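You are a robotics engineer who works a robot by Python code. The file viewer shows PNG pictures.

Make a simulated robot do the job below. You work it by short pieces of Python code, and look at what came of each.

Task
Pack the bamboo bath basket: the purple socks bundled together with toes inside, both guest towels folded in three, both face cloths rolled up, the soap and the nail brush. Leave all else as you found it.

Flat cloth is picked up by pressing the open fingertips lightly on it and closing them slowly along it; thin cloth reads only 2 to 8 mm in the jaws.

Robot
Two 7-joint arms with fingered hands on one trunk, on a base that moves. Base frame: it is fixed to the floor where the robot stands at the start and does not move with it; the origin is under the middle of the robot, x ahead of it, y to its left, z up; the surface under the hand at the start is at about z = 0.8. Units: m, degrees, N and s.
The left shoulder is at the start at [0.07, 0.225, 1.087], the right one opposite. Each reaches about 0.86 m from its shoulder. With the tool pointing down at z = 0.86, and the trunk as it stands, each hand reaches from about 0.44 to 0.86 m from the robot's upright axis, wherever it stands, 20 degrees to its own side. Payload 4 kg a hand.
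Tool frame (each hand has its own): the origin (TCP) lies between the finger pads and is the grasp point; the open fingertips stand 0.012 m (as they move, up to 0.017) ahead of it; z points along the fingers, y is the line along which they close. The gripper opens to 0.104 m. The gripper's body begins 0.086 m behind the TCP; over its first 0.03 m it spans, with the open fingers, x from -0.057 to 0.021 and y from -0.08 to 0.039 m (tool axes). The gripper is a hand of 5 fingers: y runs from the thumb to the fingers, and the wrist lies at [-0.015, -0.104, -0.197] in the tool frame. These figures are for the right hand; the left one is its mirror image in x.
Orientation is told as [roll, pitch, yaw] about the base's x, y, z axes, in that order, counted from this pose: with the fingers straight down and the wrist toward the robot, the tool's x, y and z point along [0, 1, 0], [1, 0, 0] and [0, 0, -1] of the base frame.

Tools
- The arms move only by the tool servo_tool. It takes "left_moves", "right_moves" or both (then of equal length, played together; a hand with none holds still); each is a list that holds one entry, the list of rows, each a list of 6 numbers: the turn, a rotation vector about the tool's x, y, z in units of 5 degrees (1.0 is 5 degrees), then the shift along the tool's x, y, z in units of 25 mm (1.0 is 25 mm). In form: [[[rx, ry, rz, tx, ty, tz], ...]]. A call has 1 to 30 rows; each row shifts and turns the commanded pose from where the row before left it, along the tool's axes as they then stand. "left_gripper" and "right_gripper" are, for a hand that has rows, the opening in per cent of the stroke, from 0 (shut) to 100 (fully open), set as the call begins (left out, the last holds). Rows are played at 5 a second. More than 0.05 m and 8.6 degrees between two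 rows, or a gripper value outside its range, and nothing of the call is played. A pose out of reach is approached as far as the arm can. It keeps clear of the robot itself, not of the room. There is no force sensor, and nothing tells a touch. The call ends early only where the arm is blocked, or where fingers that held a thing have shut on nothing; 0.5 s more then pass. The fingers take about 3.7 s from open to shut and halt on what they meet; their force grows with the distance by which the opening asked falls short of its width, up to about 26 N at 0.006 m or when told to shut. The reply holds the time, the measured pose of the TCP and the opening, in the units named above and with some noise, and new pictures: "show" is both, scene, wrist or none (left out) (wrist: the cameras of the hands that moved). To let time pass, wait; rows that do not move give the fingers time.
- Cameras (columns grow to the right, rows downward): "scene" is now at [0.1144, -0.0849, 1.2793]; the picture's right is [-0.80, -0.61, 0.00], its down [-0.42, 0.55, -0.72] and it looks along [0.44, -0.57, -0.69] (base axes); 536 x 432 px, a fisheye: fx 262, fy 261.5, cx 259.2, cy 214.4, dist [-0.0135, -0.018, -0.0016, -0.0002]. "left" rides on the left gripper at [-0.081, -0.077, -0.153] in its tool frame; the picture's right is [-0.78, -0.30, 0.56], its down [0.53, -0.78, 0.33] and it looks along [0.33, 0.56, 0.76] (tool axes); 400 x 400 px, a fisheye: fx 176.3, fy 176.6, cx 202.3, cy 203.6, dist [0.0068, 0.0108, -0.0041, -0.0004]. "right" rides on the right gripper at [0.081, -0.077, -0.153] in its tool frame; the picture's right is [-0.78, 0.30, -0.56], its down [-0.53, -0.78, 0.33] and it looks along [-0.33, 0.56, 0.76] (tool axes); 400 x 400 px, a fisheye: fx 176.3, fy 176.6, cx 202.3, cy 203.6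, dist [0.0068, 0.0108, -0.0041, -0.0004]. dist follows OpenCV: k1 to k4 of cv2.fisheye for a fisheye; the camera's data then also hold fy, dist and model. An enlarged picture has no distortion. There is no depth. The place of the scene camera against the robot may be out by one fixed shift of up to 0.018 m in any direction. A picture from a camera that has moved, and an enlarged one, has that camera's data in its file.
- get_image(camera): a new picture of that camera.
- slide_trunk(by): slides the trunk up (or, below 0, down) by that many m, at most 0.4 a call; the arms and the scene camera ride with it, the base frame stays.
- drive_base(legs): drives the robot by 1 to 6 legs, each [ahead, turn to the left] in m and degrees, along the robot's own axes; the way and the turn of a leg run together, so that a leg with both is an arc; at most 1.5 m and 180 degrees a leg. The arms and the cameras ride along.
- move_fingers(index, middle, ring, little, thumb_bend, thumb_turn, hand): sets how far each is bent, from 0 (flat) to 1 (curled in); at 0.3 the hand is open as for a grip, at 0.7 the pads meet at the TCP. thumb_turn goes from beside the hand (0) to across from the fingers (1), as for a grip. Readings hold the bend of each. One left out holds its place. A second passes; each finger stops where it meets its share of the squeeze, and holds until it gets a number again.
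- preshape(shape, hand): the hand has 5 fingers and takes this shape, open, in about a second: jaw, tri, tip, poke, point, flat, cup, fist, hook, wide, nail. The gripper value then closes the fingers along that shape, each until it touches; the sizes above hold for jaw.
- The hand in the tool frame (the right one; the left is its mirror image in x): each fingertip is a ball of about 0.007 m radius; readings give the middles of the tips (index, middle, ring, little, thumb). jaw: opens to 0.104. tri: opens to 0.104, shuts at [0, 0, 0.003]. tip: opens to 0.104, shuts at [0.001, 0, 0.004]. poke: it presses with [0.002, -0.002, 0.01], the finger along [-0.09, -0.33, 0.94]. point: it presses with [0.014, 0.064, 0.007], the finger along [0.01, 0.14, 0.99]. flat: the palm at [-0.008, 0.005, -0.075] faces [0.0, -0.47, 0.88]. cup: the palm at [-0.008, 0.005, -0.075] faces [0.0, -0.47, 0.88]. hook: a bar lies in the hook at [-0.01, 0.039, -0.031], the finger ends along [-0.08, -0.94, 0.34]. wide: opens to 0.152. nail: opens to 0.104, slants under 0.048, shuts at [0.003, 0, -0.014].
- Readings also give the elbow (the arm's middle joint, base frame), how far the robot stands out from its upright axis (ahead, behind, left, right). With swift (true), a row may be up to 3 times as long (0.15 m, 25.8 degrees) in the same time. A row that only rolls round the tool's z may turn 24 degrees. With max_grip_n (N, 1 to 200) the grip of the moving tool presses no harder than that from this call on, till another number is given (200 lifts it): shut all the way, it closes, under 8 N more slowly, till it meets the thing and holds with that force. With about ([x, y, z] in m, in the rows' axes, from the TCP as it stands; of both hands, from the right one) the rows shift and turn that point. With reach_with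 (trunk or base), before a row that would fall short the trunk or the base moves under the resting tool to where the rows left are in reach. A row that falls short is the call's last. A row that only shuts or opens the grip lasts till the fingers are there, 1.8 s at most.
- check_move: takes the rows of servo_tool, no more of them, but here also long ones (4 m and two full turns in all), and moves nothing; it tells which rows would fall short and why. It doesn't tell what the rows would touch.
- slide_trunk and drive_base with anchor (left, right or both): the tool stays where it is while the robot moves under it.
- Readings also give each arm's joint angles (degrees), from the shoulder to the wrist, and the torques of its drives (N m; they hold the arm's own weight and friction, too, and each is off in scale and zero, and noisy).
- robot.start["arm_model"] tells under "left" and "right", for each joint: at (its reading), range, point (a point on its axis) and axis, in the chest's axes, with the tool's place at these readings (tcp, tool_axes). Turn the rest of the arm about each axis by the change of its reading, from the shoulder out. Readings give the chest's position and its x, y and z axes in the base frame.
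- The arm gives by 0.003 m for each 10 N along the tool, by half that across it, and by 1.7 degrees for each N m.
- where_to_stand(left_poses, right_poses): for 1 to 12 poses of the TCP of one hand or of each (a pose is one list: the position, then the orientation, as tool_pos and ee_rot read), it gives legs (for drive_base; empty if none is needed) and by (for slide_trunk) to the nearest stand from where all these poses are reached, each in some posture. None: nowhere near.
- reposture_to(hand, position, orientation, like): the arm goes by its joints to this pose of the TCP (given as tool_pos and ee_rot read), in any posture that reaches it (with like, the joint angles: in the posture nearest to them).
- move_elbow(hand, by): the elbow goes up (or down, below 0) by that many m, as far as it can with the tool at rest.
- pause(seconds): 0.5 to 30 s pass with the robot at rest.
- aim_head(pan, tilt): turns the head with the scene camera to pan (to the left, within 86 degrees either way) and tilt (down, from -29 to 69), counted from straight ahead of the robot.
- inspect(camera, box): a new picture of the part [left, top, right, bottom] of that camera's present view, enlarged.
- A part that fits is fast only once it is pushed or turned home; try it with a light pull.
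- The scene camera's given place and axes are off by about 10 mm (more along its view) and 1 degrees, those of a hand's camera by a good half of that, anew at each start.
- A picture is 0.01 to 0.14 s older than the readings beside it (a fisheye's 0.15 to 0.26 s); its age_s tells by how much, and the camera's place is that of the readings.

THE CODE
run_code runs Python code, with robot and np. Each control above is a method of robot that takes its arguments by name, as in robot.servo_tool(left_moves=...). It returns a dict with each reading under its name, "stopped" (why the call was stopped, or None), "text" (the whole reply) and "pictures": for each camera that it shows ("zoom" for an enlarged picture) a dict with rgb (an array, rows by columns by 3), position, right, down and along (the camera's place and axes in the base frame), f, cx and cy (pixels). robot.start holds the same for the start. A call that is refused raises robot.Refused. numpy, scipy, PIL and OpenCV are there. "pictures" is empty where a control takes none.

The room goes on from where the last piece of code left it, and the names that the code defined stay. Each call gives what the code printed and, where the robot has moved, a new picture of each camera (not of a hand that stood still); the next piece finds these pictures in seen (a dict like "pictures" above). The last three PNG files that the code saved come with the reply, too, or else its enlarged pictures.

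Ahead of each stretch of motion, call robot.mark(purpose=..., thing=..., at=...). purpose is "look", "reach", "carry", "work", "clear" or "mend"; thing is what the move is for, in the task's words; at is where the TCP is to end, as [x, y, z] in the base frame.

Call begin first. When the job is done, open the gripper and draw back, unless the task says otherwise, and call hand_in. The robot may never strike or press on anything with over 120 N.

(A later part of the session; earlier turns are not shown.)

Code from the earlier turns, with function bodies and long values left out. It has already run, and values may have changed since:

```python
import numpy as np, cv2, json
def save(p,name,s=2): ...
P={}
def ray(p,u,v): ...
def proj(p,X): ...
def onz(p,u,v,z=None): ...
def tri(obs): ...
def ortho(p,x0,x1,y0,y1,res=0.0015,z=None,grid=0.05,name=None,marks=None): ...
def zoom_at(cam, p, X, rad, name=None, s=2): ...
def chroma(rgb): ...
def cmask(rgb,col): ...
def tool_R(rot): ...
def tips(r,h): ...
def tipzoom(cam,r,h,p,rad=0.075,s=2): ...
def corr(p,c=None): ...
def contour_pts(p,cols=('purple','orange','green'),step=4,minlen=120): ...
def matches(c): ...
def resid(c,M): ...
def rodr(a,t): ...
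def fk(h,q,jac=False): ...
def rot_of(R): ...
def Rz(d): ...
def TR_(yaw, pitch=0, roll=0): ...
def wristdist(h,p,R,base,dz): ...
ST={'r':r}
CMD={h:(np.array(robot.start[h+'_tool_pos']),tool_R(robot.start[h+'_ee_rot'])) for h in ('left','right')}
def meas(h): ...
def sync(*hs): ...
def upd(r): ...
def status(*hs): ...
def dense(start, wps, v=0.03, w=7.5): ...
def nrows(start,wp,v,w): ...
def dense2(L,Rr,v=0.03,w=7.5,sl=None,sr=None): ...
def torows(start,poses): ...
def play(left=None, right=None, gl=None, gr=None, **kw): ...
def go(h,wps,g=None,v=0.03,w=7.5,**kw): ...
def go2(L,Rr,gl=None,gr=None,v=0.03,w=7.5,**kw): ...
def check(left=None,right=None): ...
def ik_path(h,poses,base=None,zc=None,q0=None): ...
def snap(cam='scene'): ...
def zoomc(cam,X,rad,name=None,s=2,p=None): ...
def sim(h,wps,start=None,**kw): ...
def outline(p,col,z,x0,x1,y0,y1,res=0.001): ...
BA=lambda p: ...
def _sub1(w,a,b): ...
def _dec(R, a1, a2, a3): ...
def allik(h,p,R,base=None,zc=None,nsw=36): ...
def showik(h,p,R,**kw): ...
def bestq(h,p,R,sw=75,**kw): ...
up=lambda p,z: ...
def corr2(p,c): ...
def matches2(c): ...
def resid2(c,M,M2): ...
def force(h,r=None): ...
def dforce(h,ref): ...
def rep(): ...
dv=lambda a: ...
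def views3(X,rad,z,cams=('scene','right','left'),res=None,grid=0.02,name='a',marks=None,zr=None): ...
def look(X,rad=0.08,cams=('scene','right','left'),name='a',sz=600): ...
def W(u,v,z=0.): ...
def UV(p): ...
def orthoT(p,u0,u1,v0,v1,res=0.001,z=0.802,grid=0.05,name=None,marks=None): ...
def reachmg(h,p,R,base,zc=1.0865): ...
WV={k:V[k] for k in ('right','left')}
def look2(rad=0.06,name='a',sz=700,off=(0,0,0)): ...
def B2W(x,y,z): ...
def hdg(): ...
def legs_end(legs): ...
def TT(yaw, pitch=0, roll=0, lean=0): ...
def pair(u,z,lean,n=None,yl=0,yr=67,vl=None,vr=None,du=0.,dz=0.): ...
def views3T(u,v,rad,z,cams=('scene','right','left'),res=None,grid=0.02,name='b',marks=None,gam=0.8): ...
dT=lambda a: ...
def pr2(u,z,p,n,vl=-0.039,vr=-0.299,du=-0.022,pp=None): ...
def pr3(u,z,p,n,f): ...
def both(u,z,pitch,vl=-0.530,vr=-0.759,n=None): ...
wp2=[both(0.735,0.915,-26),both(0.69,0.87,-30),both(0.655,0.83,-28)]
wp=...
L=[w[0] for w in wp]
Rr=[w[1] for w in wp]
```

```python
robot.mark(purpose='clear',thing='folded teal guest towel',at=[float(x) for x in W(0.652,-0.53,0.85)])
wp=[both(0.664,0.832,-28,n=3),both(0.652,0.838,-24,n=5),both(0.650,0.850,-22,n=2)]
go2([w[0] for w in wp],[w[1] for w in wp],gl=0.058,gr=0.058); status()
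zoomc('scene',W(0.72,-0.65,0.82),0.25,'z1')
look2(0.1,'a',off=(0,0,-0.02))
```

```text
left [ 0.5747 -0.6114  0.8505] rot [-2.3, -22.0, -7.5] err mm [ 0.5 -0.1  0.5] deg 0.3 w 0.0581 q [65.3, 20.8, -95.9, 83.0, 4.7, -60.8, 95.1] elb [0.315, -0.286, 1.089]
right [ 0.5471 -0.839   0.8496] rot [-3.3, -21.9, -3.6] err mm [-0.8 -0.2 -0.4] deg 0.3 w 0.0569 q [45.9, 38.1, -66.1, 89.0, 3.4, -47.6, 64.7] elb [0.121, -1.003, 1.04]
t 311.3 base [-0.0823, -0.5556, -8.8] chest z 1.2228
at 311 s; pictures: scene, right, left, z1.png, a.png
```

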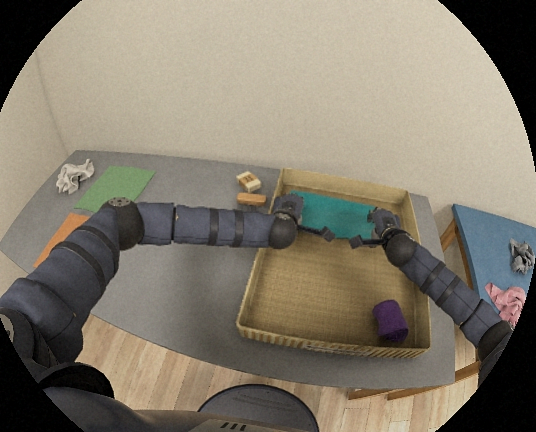

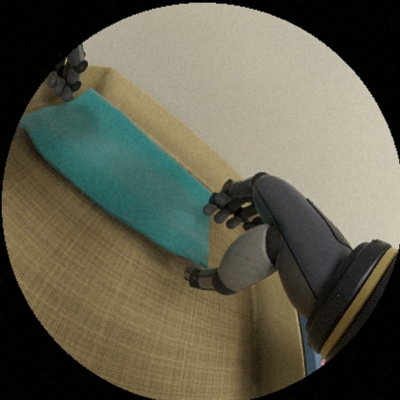

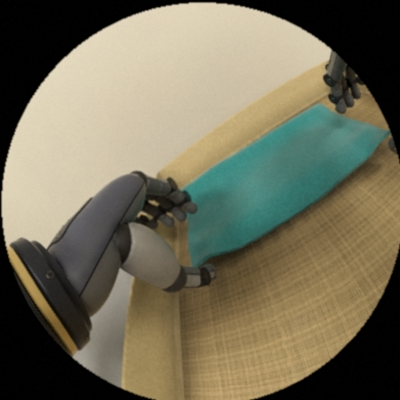

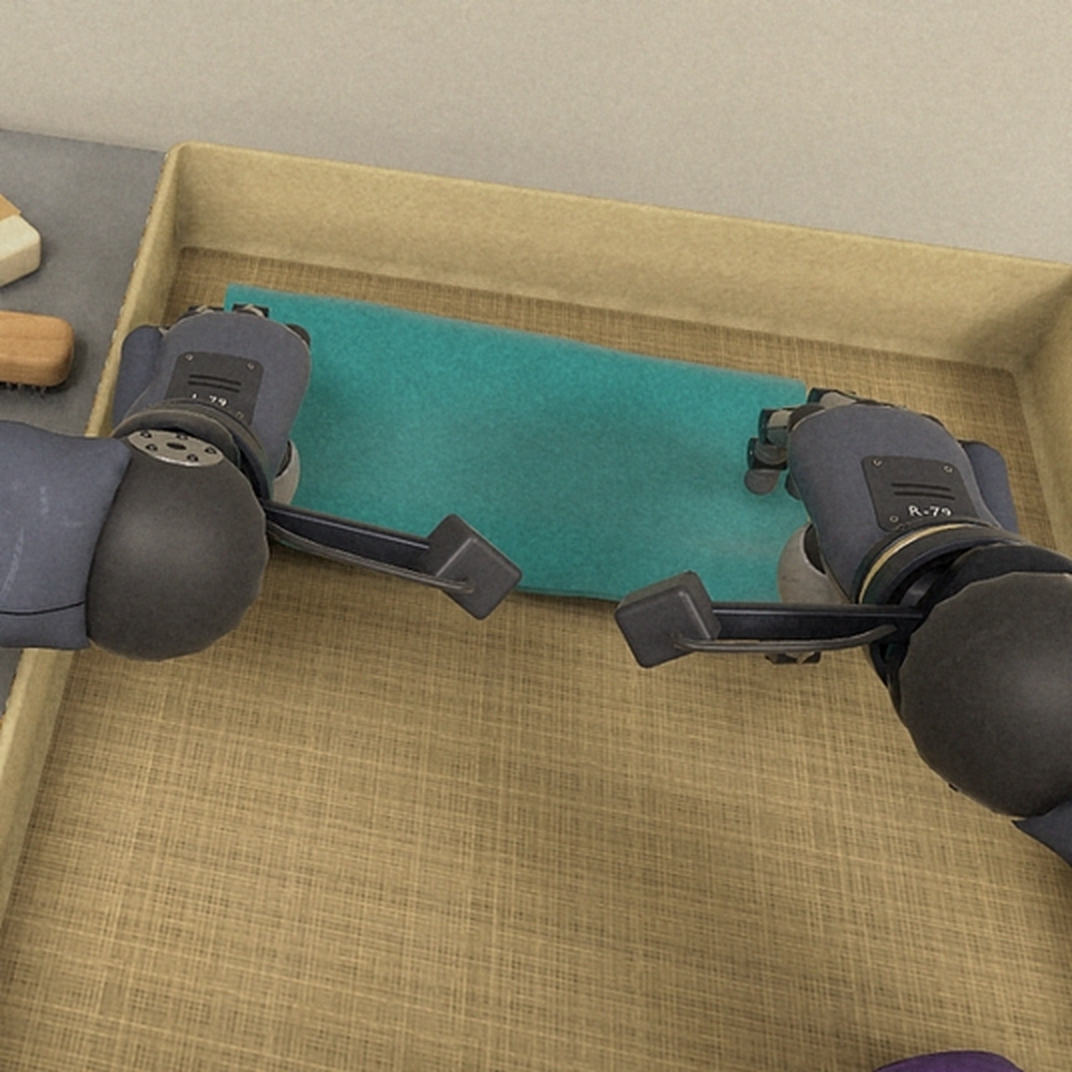

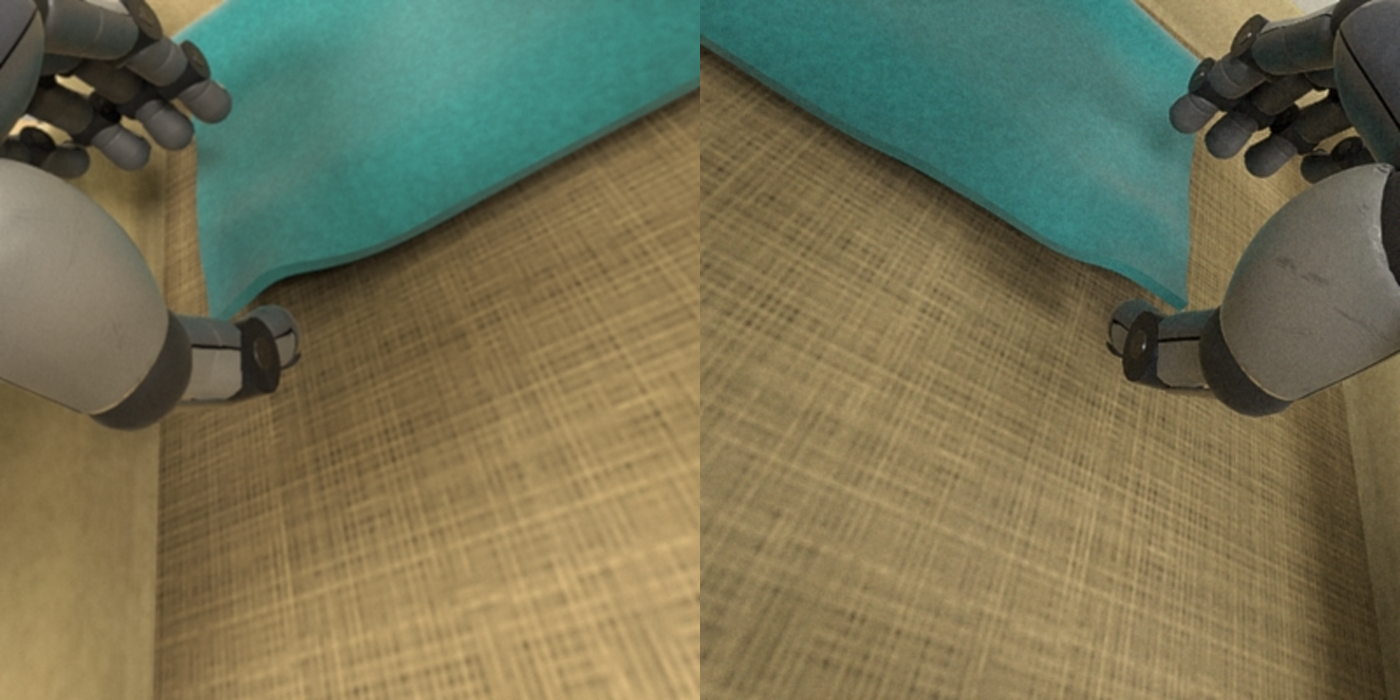

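```python
robot.mark(purpose='clear',thing='folded teal guest towel',at=[float(x) for x in W(0.50,-0.38,1.02)])
L=[(W(0.63,-0.53,0.92),TT(0,-18,-2)),(W(0.50,-0.38,1.02),TT(0,-10,-2))]
Rr=[(W(0.634,-0.759,0.92),TT(4,-18,-3)),(W(0.50,-0.77,1.02),TT(4,-10,-3))]
go2(L,Rr,gl=0.04,gr=0.04,v=0.04); status()
zoomc('scene',W(0.72,-0.65,0.82),0.25,'z1')
zoomc('scene',np.array([0.78,0.40,0.82]),0.22,'z2')
print(type(WV), WV.keys() if isinstance(WV,dict) else len(WV))
```

```text
left [ 0.4448 -0.4421  1.0207] rot [-2.2, -10.1, -7.3] err mm [-0.6  0.7  0.7] deg 0.3 w 0.0386 q [82.9, 59.0, -88.0, 131.2, 38.9, -75.7, 80.2] elb [0.241, -0.099, 1.202]
right [ 0.3932 -0.8282  1.0206] rot [-3.1, -10.0, -3.8] err mm [-0.6  1.2  0.6] deg 0.2 w 0.041 q [58.9, 56.2, -60.0, 129.9, 36.5, -82.7, 60.1] elb [0.085, -1.074, 1.13]
t 314.0 base [-0.0823, -0.5556, -8.8] chest z 1.224
<class 'dict'> dict_keys(['right', 'left'])
at 314 s; pictures: scene, right, left, z1.png, z2.png
```

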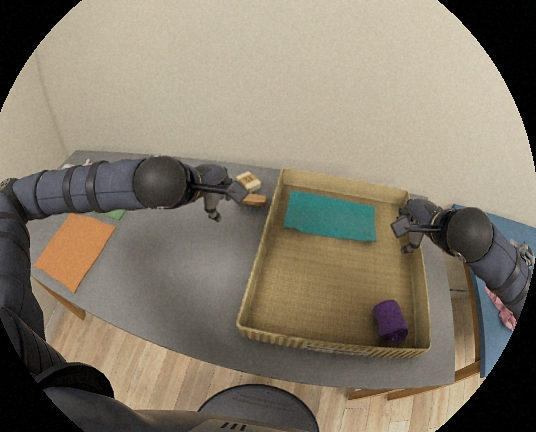

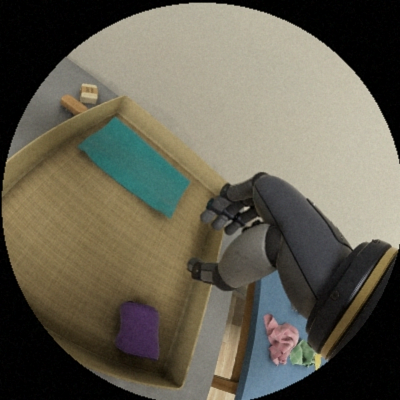

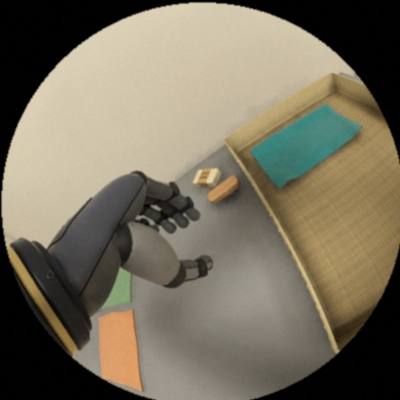

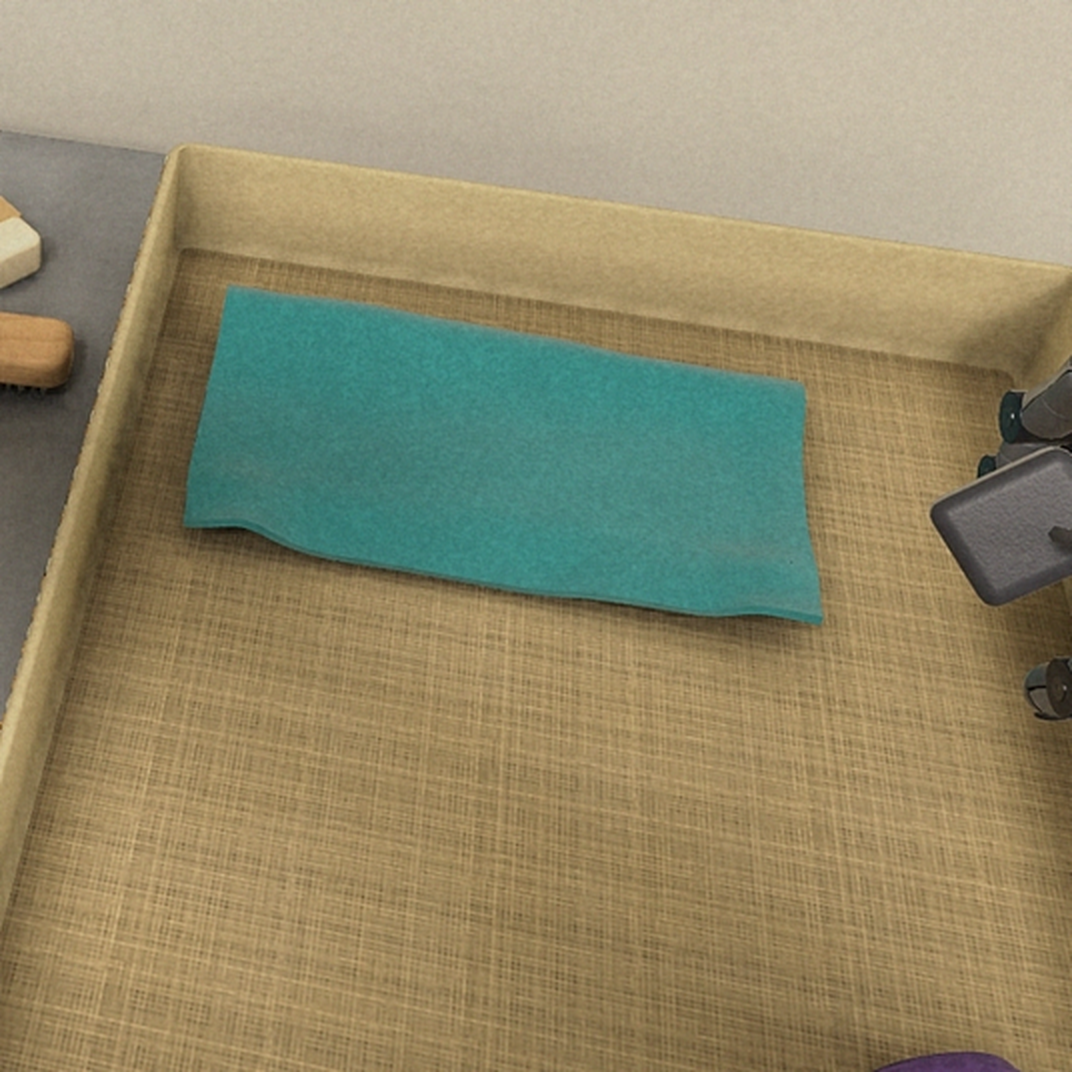

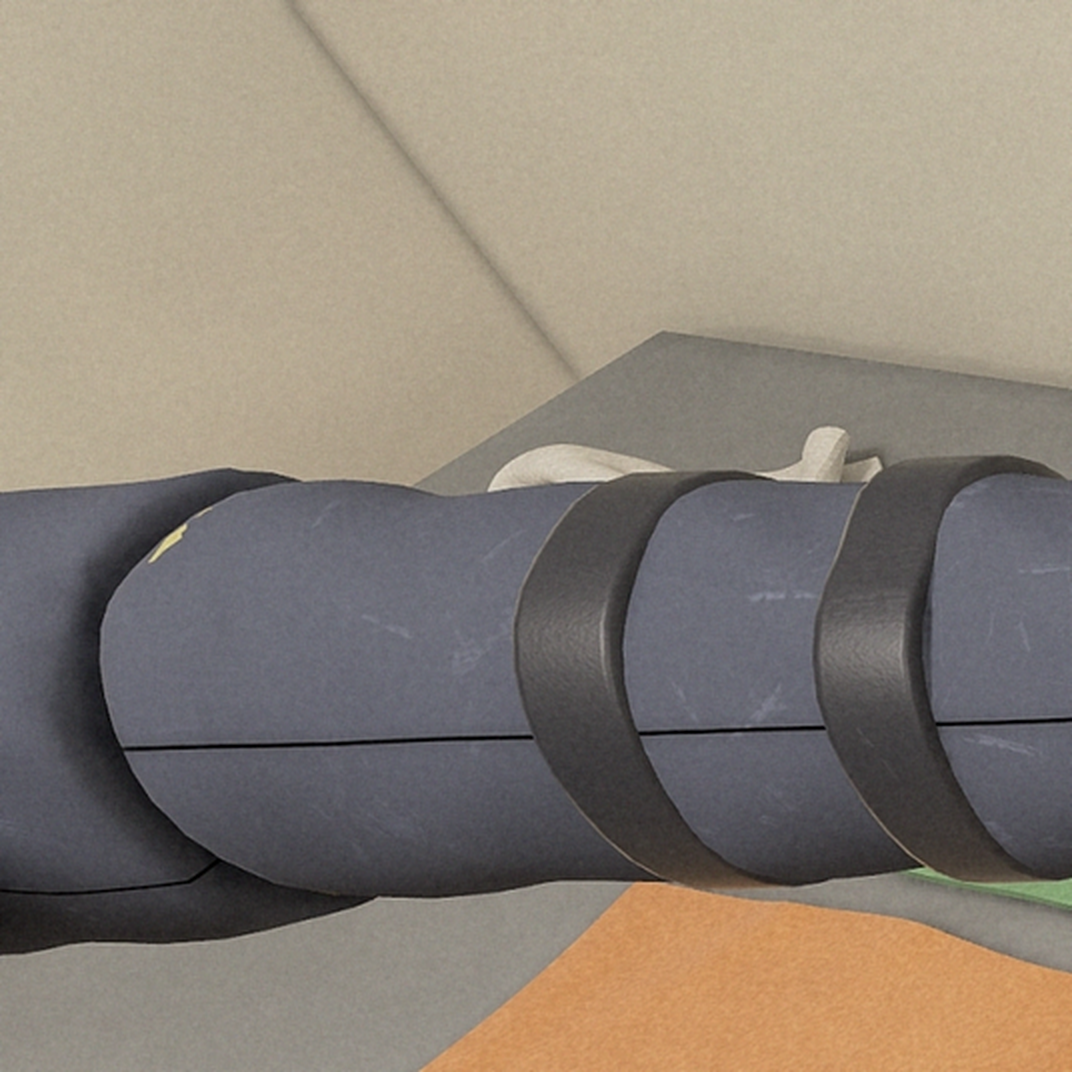

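```python
for k in WV:
    print(k, type(WV[k]), WV[k]['rgb'].shape if isinstance(WV[k],dict) else None)
    save(WV[k],'w_'+k)
save(P['z_heaps'],'w_s')
print(UV(np.array([0.667,0.33,0.8])),UV(np.array([0.79,0.53,0.8])),UV(np.array([0.78,0.27,0.8])))
```

```text
right <class 'dict'> (400, 400, 3)
left <class 'dict'> (400, 400, 3)
[0.6175 0.4153] [0.713  0.6298] [0.7374 0.3708]
at 314 s; pictures: w_right.png, w_left.png, w_s.png
```

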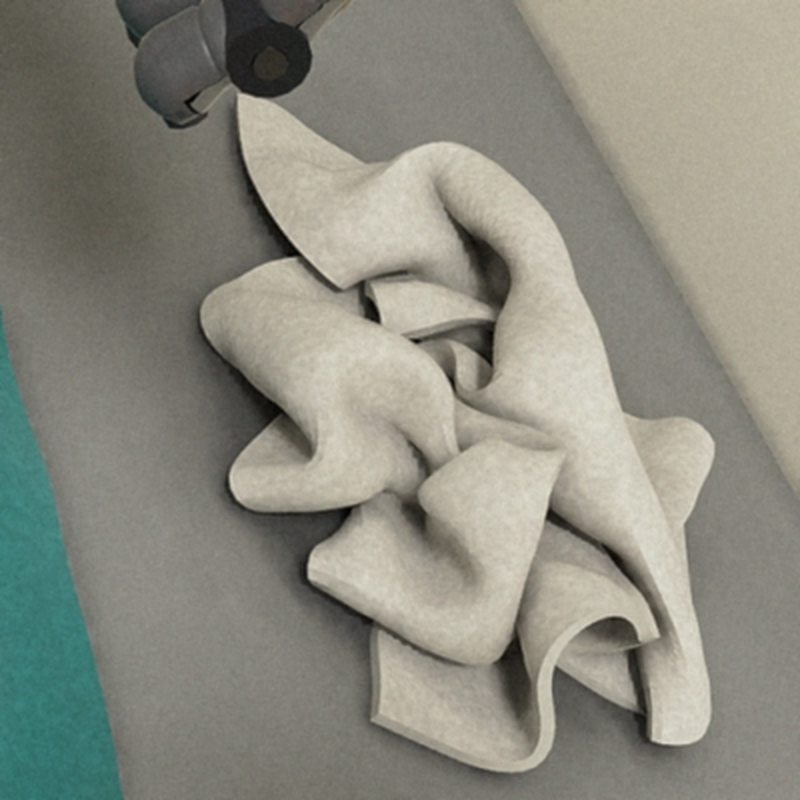

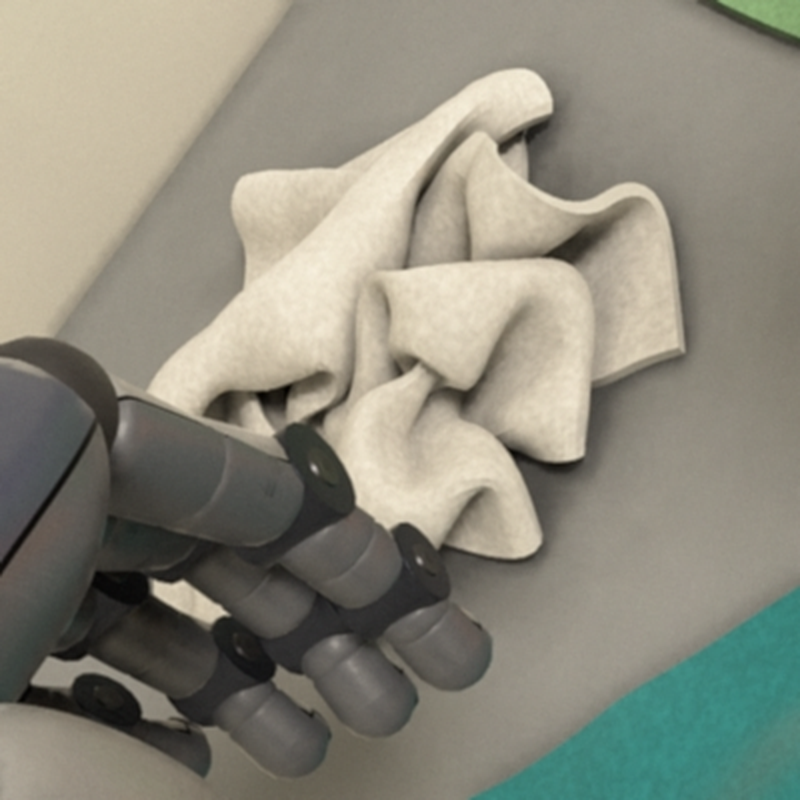

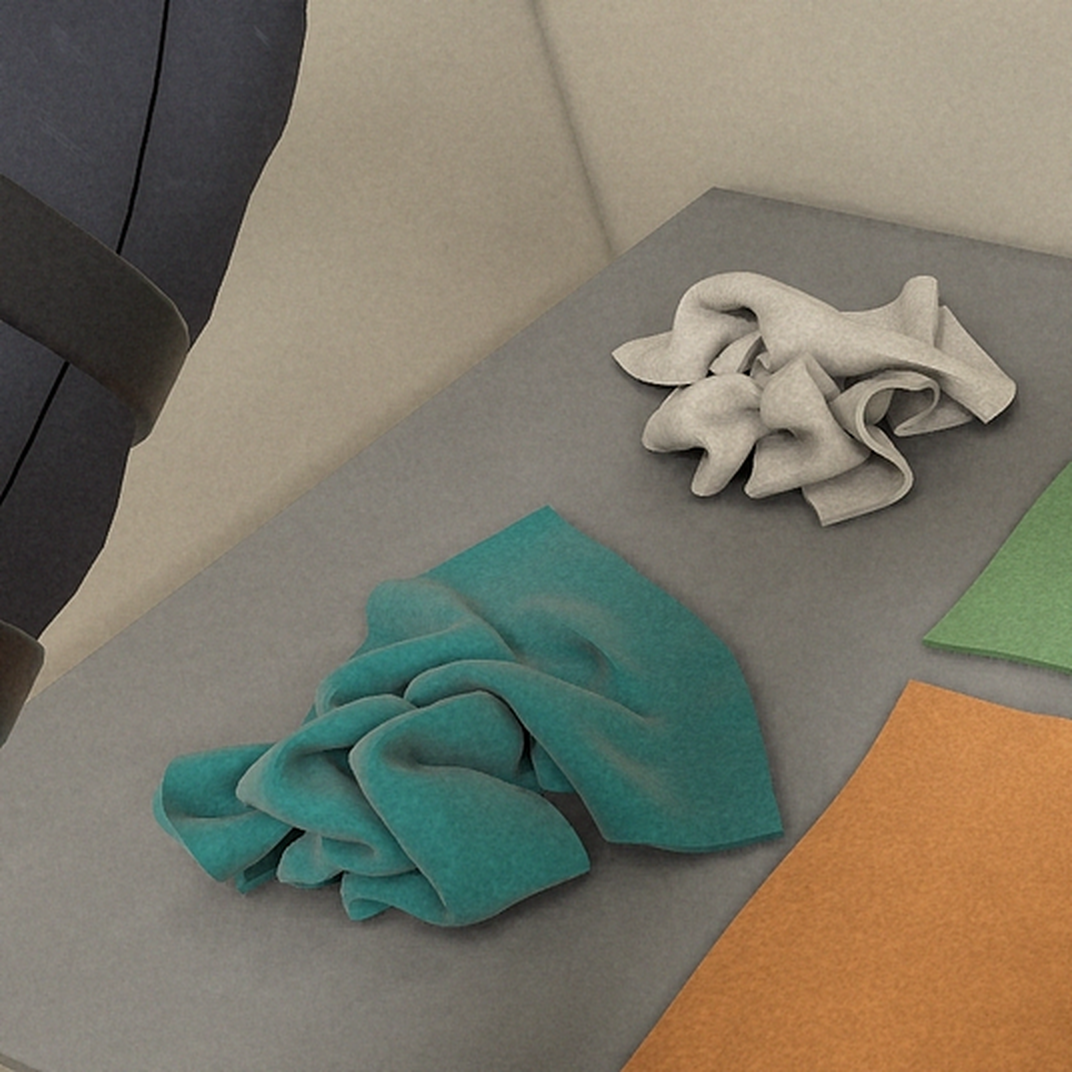

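```python
orthoT(WV['right'],0.55,0.90,0.33,0.68,res=0.0004,z=0.805,grid=0.02,name='o1')
orthoT(WV['left'],0.55,0.90,0.33,0.68,res=0.0004,z=0.805,grid=0.02,name='o2')
orthoT(P['z_heaps'],0.55,0.90,0.33,0.68,res=0.0004,z=0.805,grid=0.02,name='o3')
for p in (WV['right'],WV['left'],P['z_heaps']): print(UV(np.array(p['position'])),p['position'][2])
```

```text
[0.3016 0.3496] 1.0942249007488936
[0.3798 0.4567] 1.097008771989561
[0.143  0.0451] 1.2718
at 314 s; pictures: o1.png, o2.png, o3.png
```

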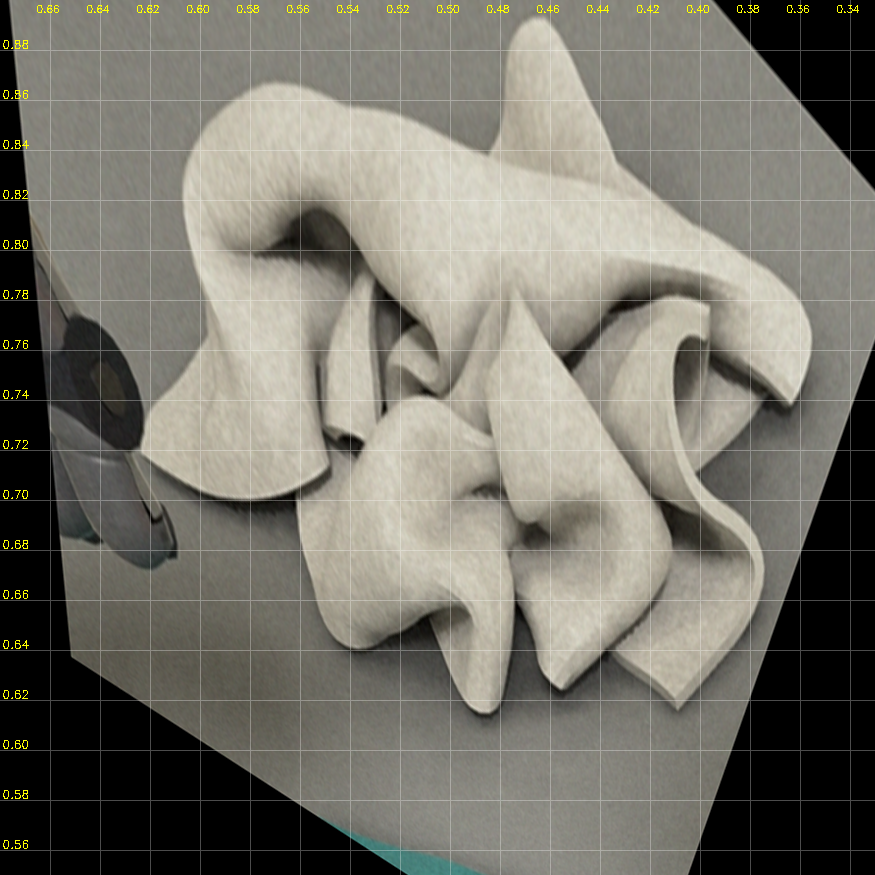

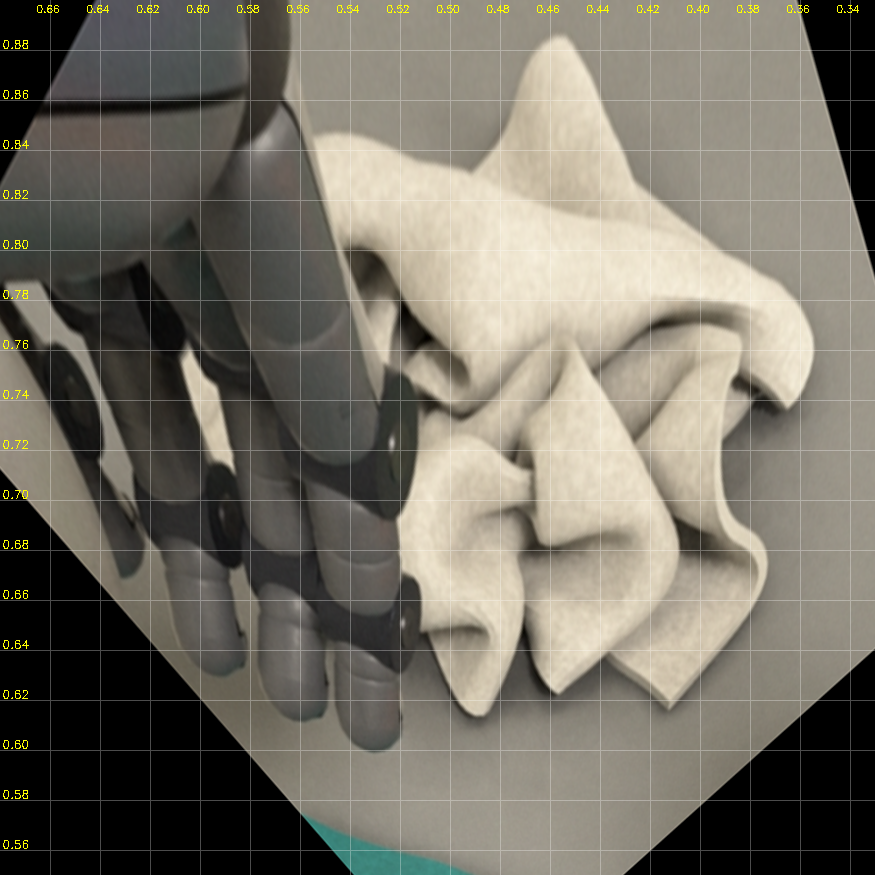

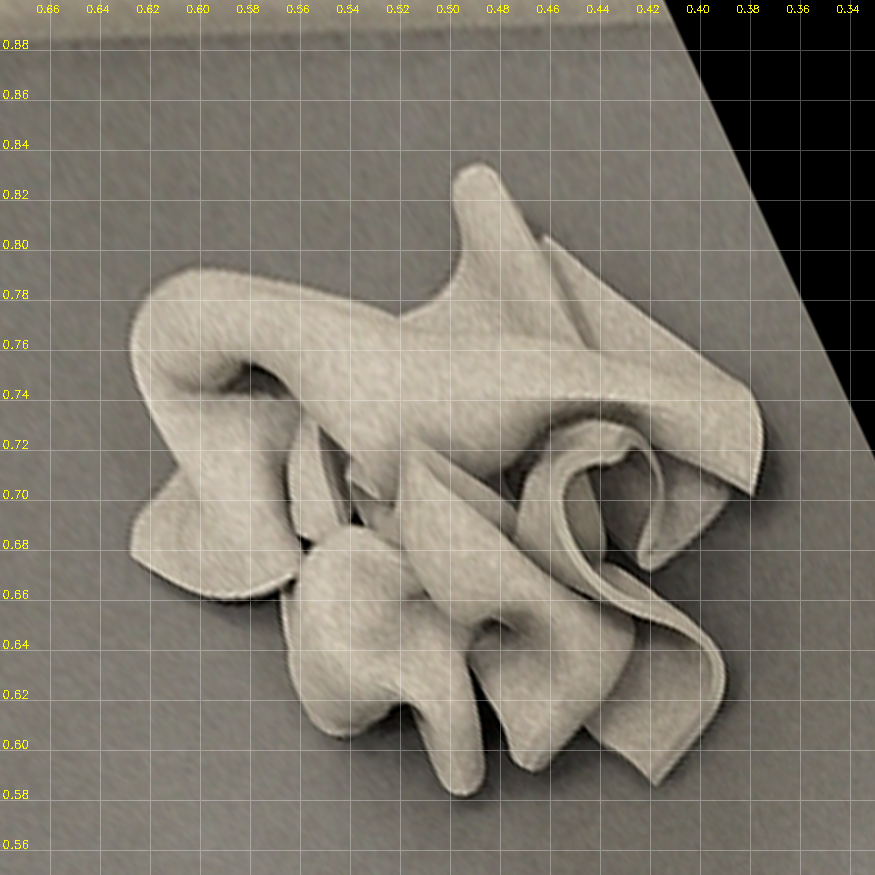

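```python
import inspect as _i
bw=W(-0.03,-0.125,0)
base=(bw[0],bw[1],-7.6)
for yaw in (5,25,50):
    for pitch in (-8,0):
        print(yaw,pitch,reachmg('left',W(0.635,0.40,0.813),TT(yaw,pitch,-2),base,1.224))
print(UV(np.array([-0.0823,-0.5556,0])))
legs=[[0,94.0],[0.437,0],[0,-92.5]]
legs_end(legs)
print(ST['r']['trunk travel left (down, up)'], ST['r']['stands out'])
```

```text
5 -8 (90, [54, 53, -69, 47, 89, -25, -9], 74)
5 0 (90, [61, 48, -74, 38, 93, -35, -13], 70)
25 -8 (90, [54, 53, -71, 56, 45, -32, 50], 75)
25 0 (90, [60, 49, -74, 47, 62, -37, 34], 72)
50 -8 (90, [59, 48, -77, 55, 30, -51, 83], 63)
50 0 (90, [62, 46, -78, 48, 45, -51, 70], 64)
[-0.0081 -0.5616]
   uv [-0.0081 -0.5616] rel 92.8
   uv [-0.0294 -0.1251] rel 92.8
   uv [-0.0294 -0.1251] rel 0.3
[-0.718, 0.222] [0.57, 0.27, 0.56, 0.56]
at 314 s; pictures: none, as the robot has not moved
```

```python
robot.mark(purpose='reach',thing='white guest towel',at=[float(x) for x in W(0.635,0.40,0.813)])
r=robot.drive_base(legs=legs); upd(r); sync(); status(); print(r['stopped'])
print(UV(np.array(list(r['robot x, y, heading'][:2])+[0])))
for h in ('left','right'):
    print(h, UV(CMD[h][0]), CMD[h][0][2])
look(W(0.72,0.48,0.82),0.17,cams=('scene','left'),name='a',sz=800)
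```

```text
left [ 0.4789 -0.0044  1.0204] rot [-2.2, -10.0, -7.9] err mm [0. 0. 0.] deg 0.0 w 0.0386 q [82.6, 59.3, -87.7, 131.1, 39.1, -75.1, 79.5] elb [0.274, 0.34, 1.201]
right [ 0.4265 -0.3904  1.0196] rot [-3.1, -9.9, -3.9] err mm [0. 0. 0.] deg 0.0 w 0.041 q [58.8, 56.0, -59.9, 129.8, 36.3, -82.8, 60.1] elb [0.119, -0.635, 1.129]
t 324.5 base [-0.0524, -0.1158, -8.8] chest z 1.224
None
[-0.0366 -0.1217]
left [0.4753 0.059 ] 1.0204
right [ 0.4744 -0.3306] 1.0196
at 324 s; pictures: scene, right, left, a.png
```

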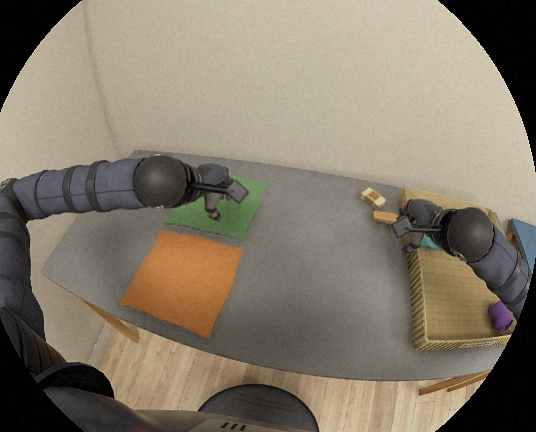

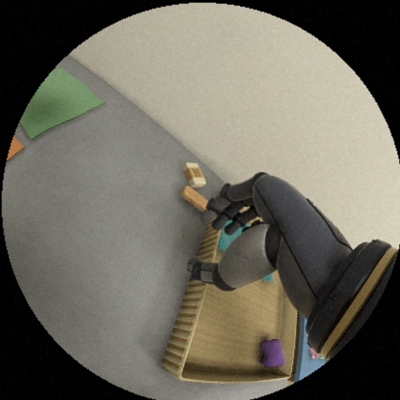

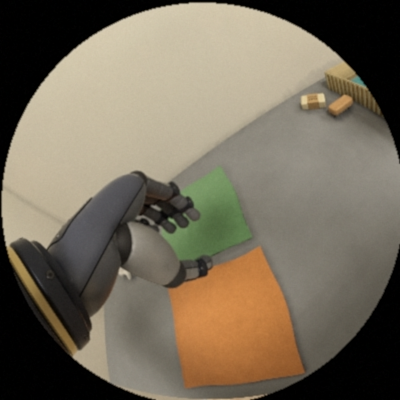

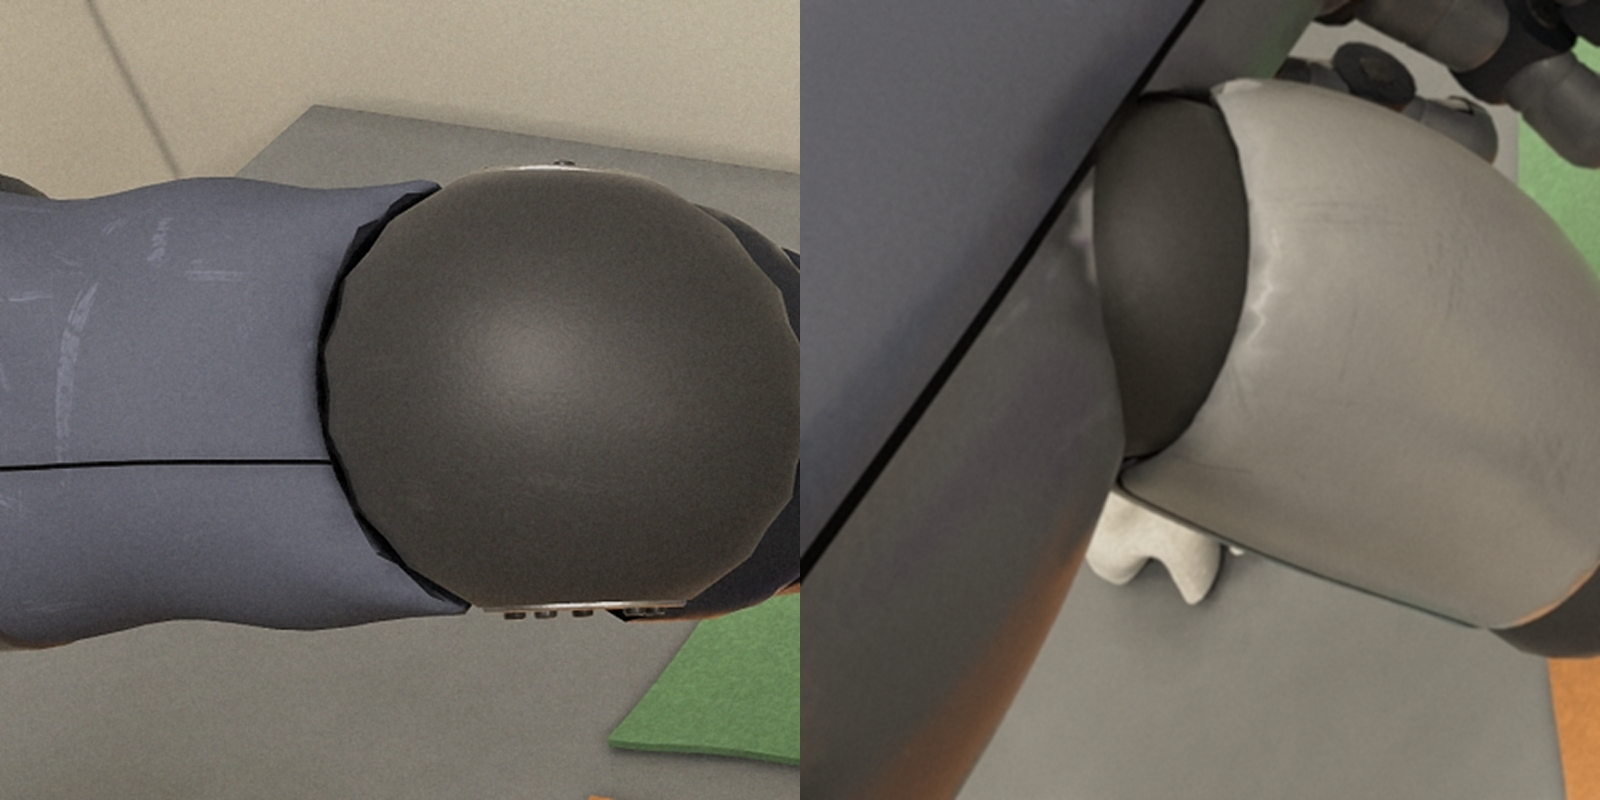

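```python
go('left',[(W(0.53,0.28,0.99),TT(25,-12,-2)),(W(0.575,0.42,0.90),TT(45,-12,-2))],g=0.033,v=0.04); status()
look(W(0.70,0.44,0.82),0.13,cams=('scene','left'),name='a',sz=800)
```

```text
left [0.6257 0.3392 0.8992] rot [-2.1, -11.8, 37.5] err mm [ 0.2 -1.1 -0.8] deg 0.2 w 0.0308 q [70.4, 68.3, -90.9, 83.5, 31.8, -54.7, 88.8] elb [0.226, 0.373, 1.177]
right [ 0.4267 -0.3899  1.0198] rot [-3.1, -9.9, -3.8] err mm [0.2 0.5 0.2] deg 0.1 w 0.041 q [58.7, 56.1, -59.9, 129.8, 36.3, -82.7, 60.1] elb [0.119, -0.636, 1.13]
t 327.9 base [-0.0524, -0.1158, -8.7] chest z 1.2243
at 328 s; pictures: scene, left, a.png
```

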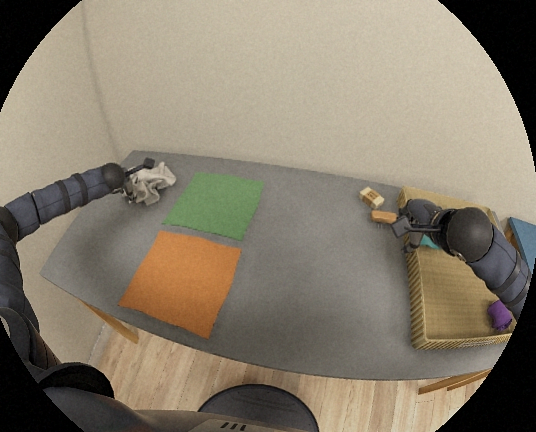

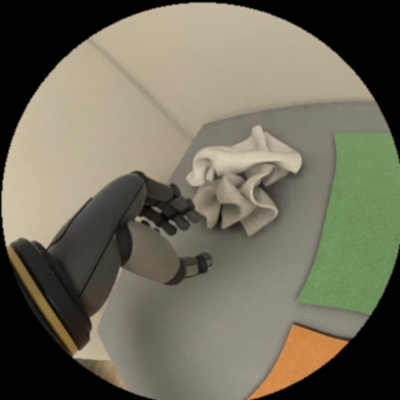

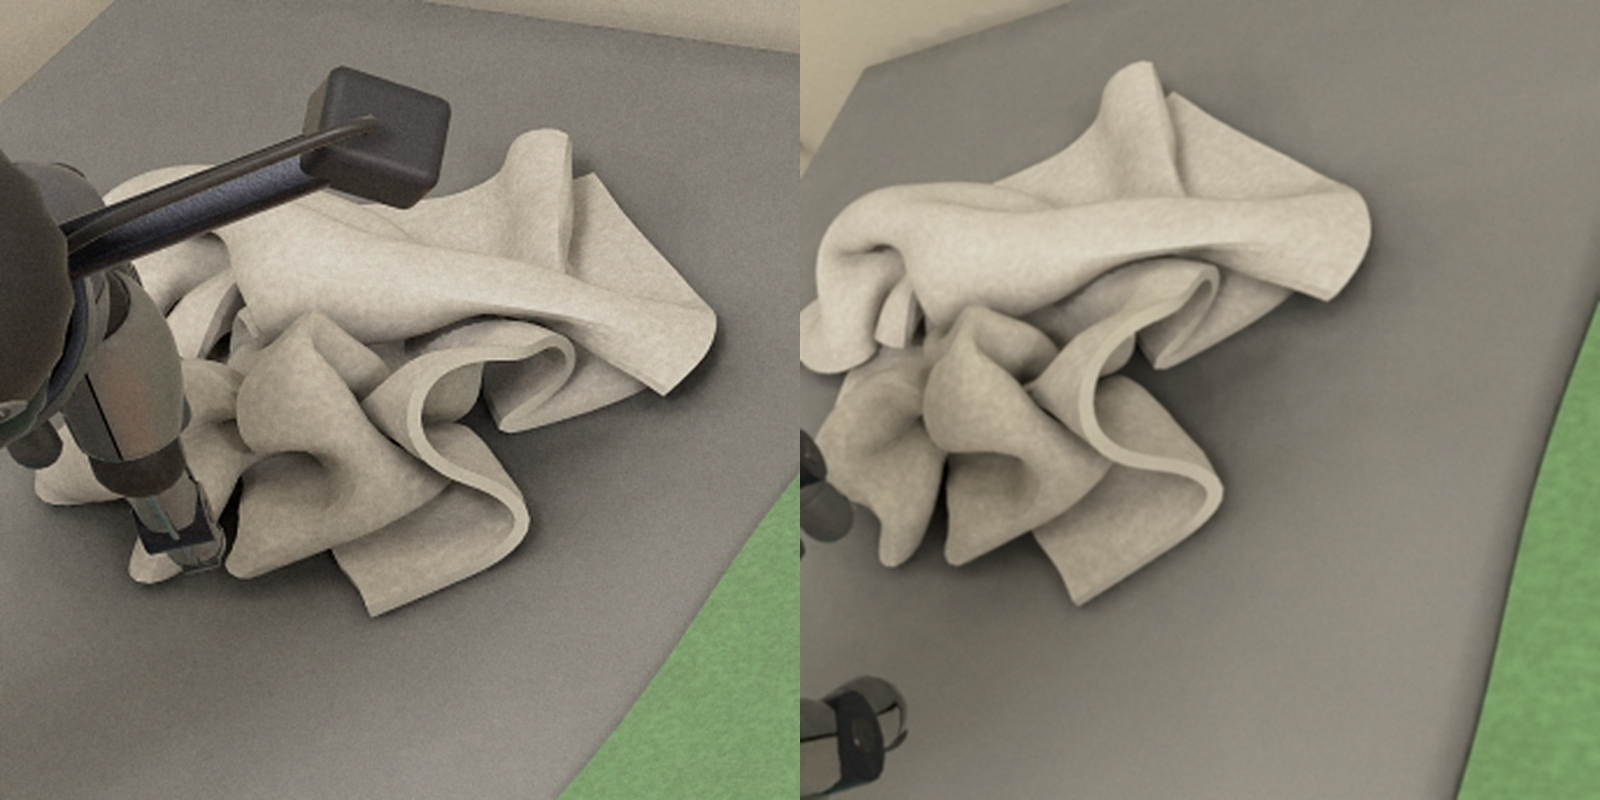

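```python
views3T(0.65,0.41,0.07,0.805,cams=('scene','left'),grid=0.01,name='b')
```

```text
at 328 s; pictures: b.png
```

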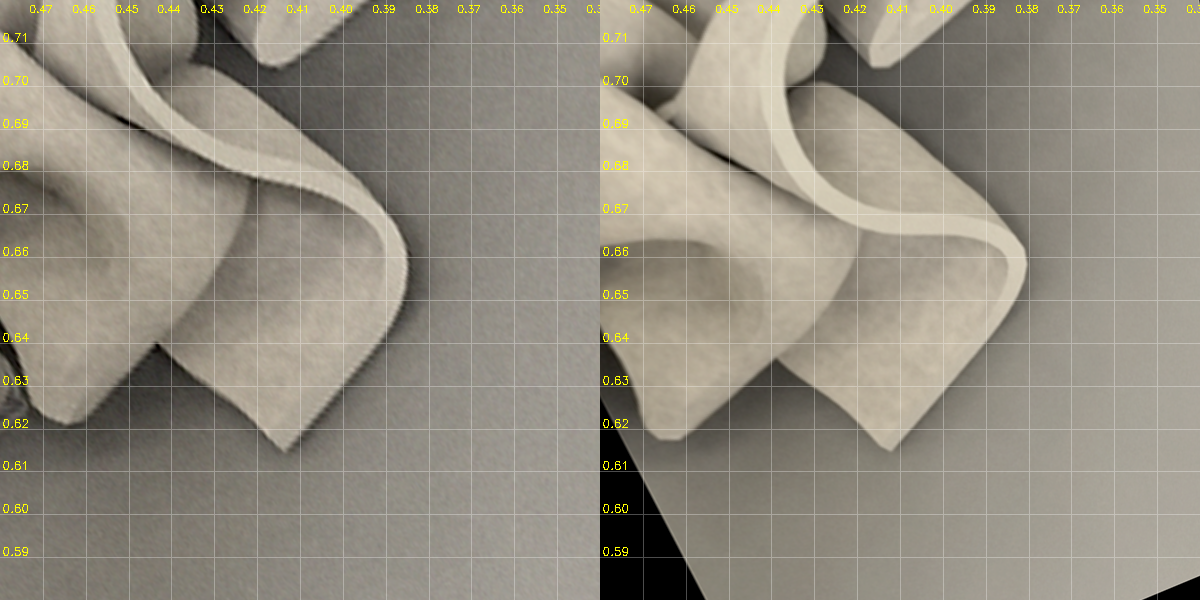

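```python
A=W(0.616,0.412,0); e2=dT(-40); n2=dT(50)
def pA(a,n,z): return up(A+a*e2+n*n2,z)
RA=TT(50,-6,-2)
robot.mark(purpose='reach',thing='white guest towel',at=[float(x) for x in pA(0.025,0.007,0.811)])
go('left',[(pA(0.022,-0.008,0.85),RA),(pA(0.025,-0.003,0.828),RA),(pA(0.025,0.007,0.821),RA,2)],g=0.026,v=0.02)
ref={h:force(h)[1] for h in ('left','right')}
go('left',[(pA(0.025,0.007,0.8112),RA,3)]); rep()
look(pA(0.025,0.007,0.811),0.06,cams=('scene','left'),name='a',sz=700)
```

```text
left z 0.8156 err [ 0.4 -0.9  4.4] F [-1.  -0.1  6.5] tipz [0.8074 0.8067 0.8031] w 0.025 [-2.0, -6.2, 42.5]
right z 1.0202 err [-0.6 -0.1  0.6] F [0.1 0.1 0.4] tipz [1.0137 1.0154 1.0058] w 0.041 [-3.1, -10.0, -3.8]
at 331 s; pictures: scene, left, a.png
```

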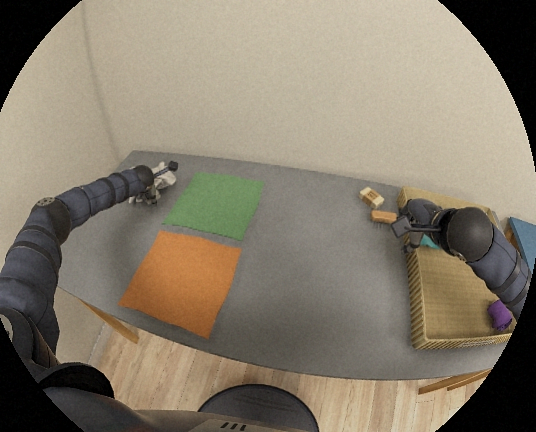

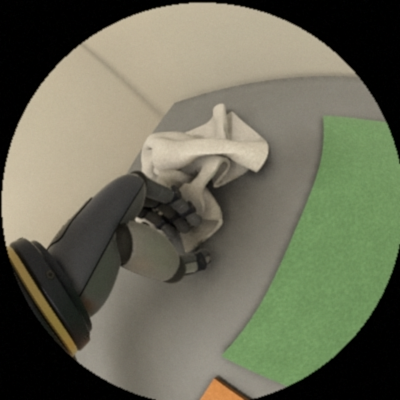

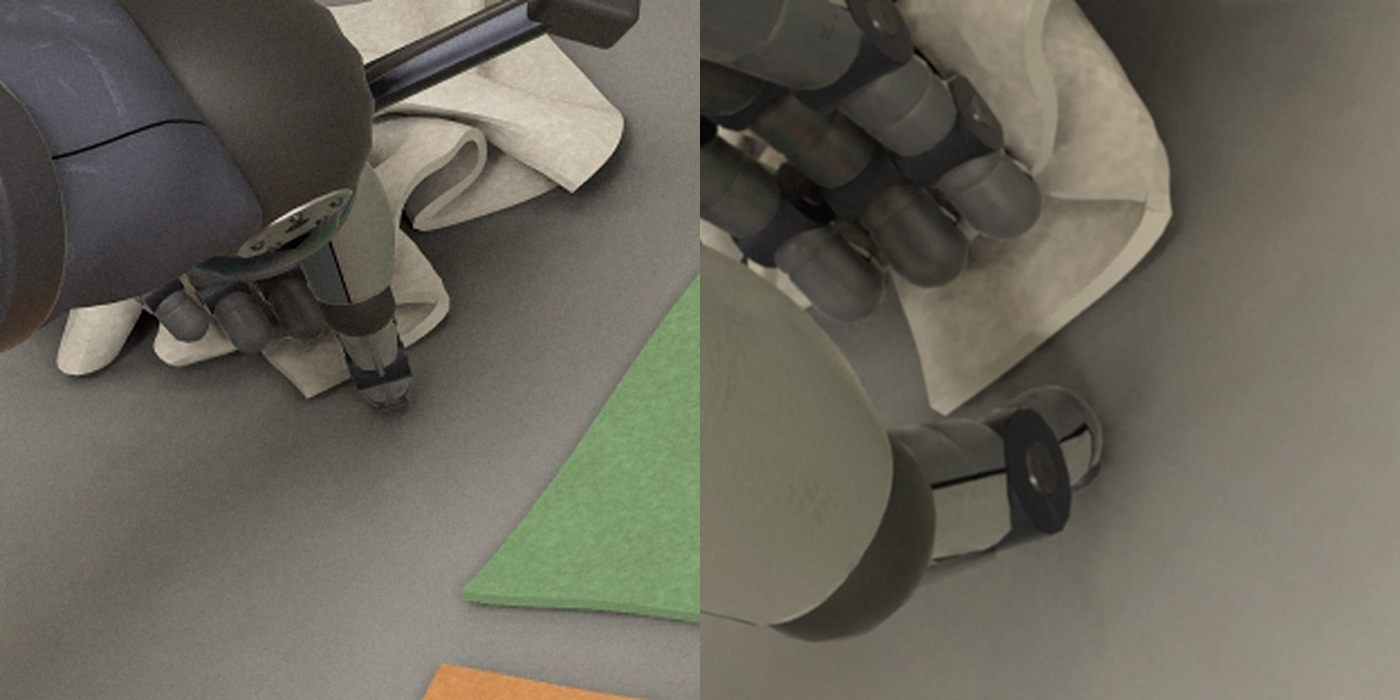

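```python
robot.mark(purpose='work',thing='white guest towel',at=[float(x) for x in pA(0.02,0.005,0.86)])
go('left',[(pA(0.025,0.015,0.812),TT(50,-6,-2),7)],g=0.0)
rep()
go('left',[(pA(0.023,0.012,0.83),TT(50,-6,-2),2),(pA(0.018,0.005,0.865),TT(45,-8,-2),2)]); status()
look(CMD['left'][0],0.07,cams=('scene','left'),name='a',sz=700)
```

```text
left z 0.8154 err [ 0.5 -1.7  3.4] F [-0.   0.3  5.2] tipz [0.8042 0.8048 0.8052] w 0.0 [-2.0, -6.2, 42.4]
right z 1.0201 err [-0.4  0.1  0.5] F [ 0.3 -0.  -0.2] tipz [1.0136 1.0153 1.0057] w 0.041 [-3.1, -10.0, -3.8]
left [0.6816 0.3157 0.8647] rot [-2.1, -8.1, 37.3] err mm [ 0.7 -1.3 -0.3] deg 0.2 w 0.0 q [71.2, 54.9, -92.5, 63.7, 40.1, -49.3, 81.8] elb [0.282, 0.324, 1.156]
right [ 0.4269 -0.39    1.0194] rot [-3.1, -9.9, -3.8] err mm [ 0.4  0.4 -0.2] deg 0.1 w 0.041 q [58.8, 56.1, -59.9, 129.8, 36.5, -82.8, 60.0] elb [0.119, -0.636, 1.129]
t 334.2 base [-0.0524, -0.1158, -8.7] chest z 1.2232
at 334 s; pictures: scene, left, a.png
```

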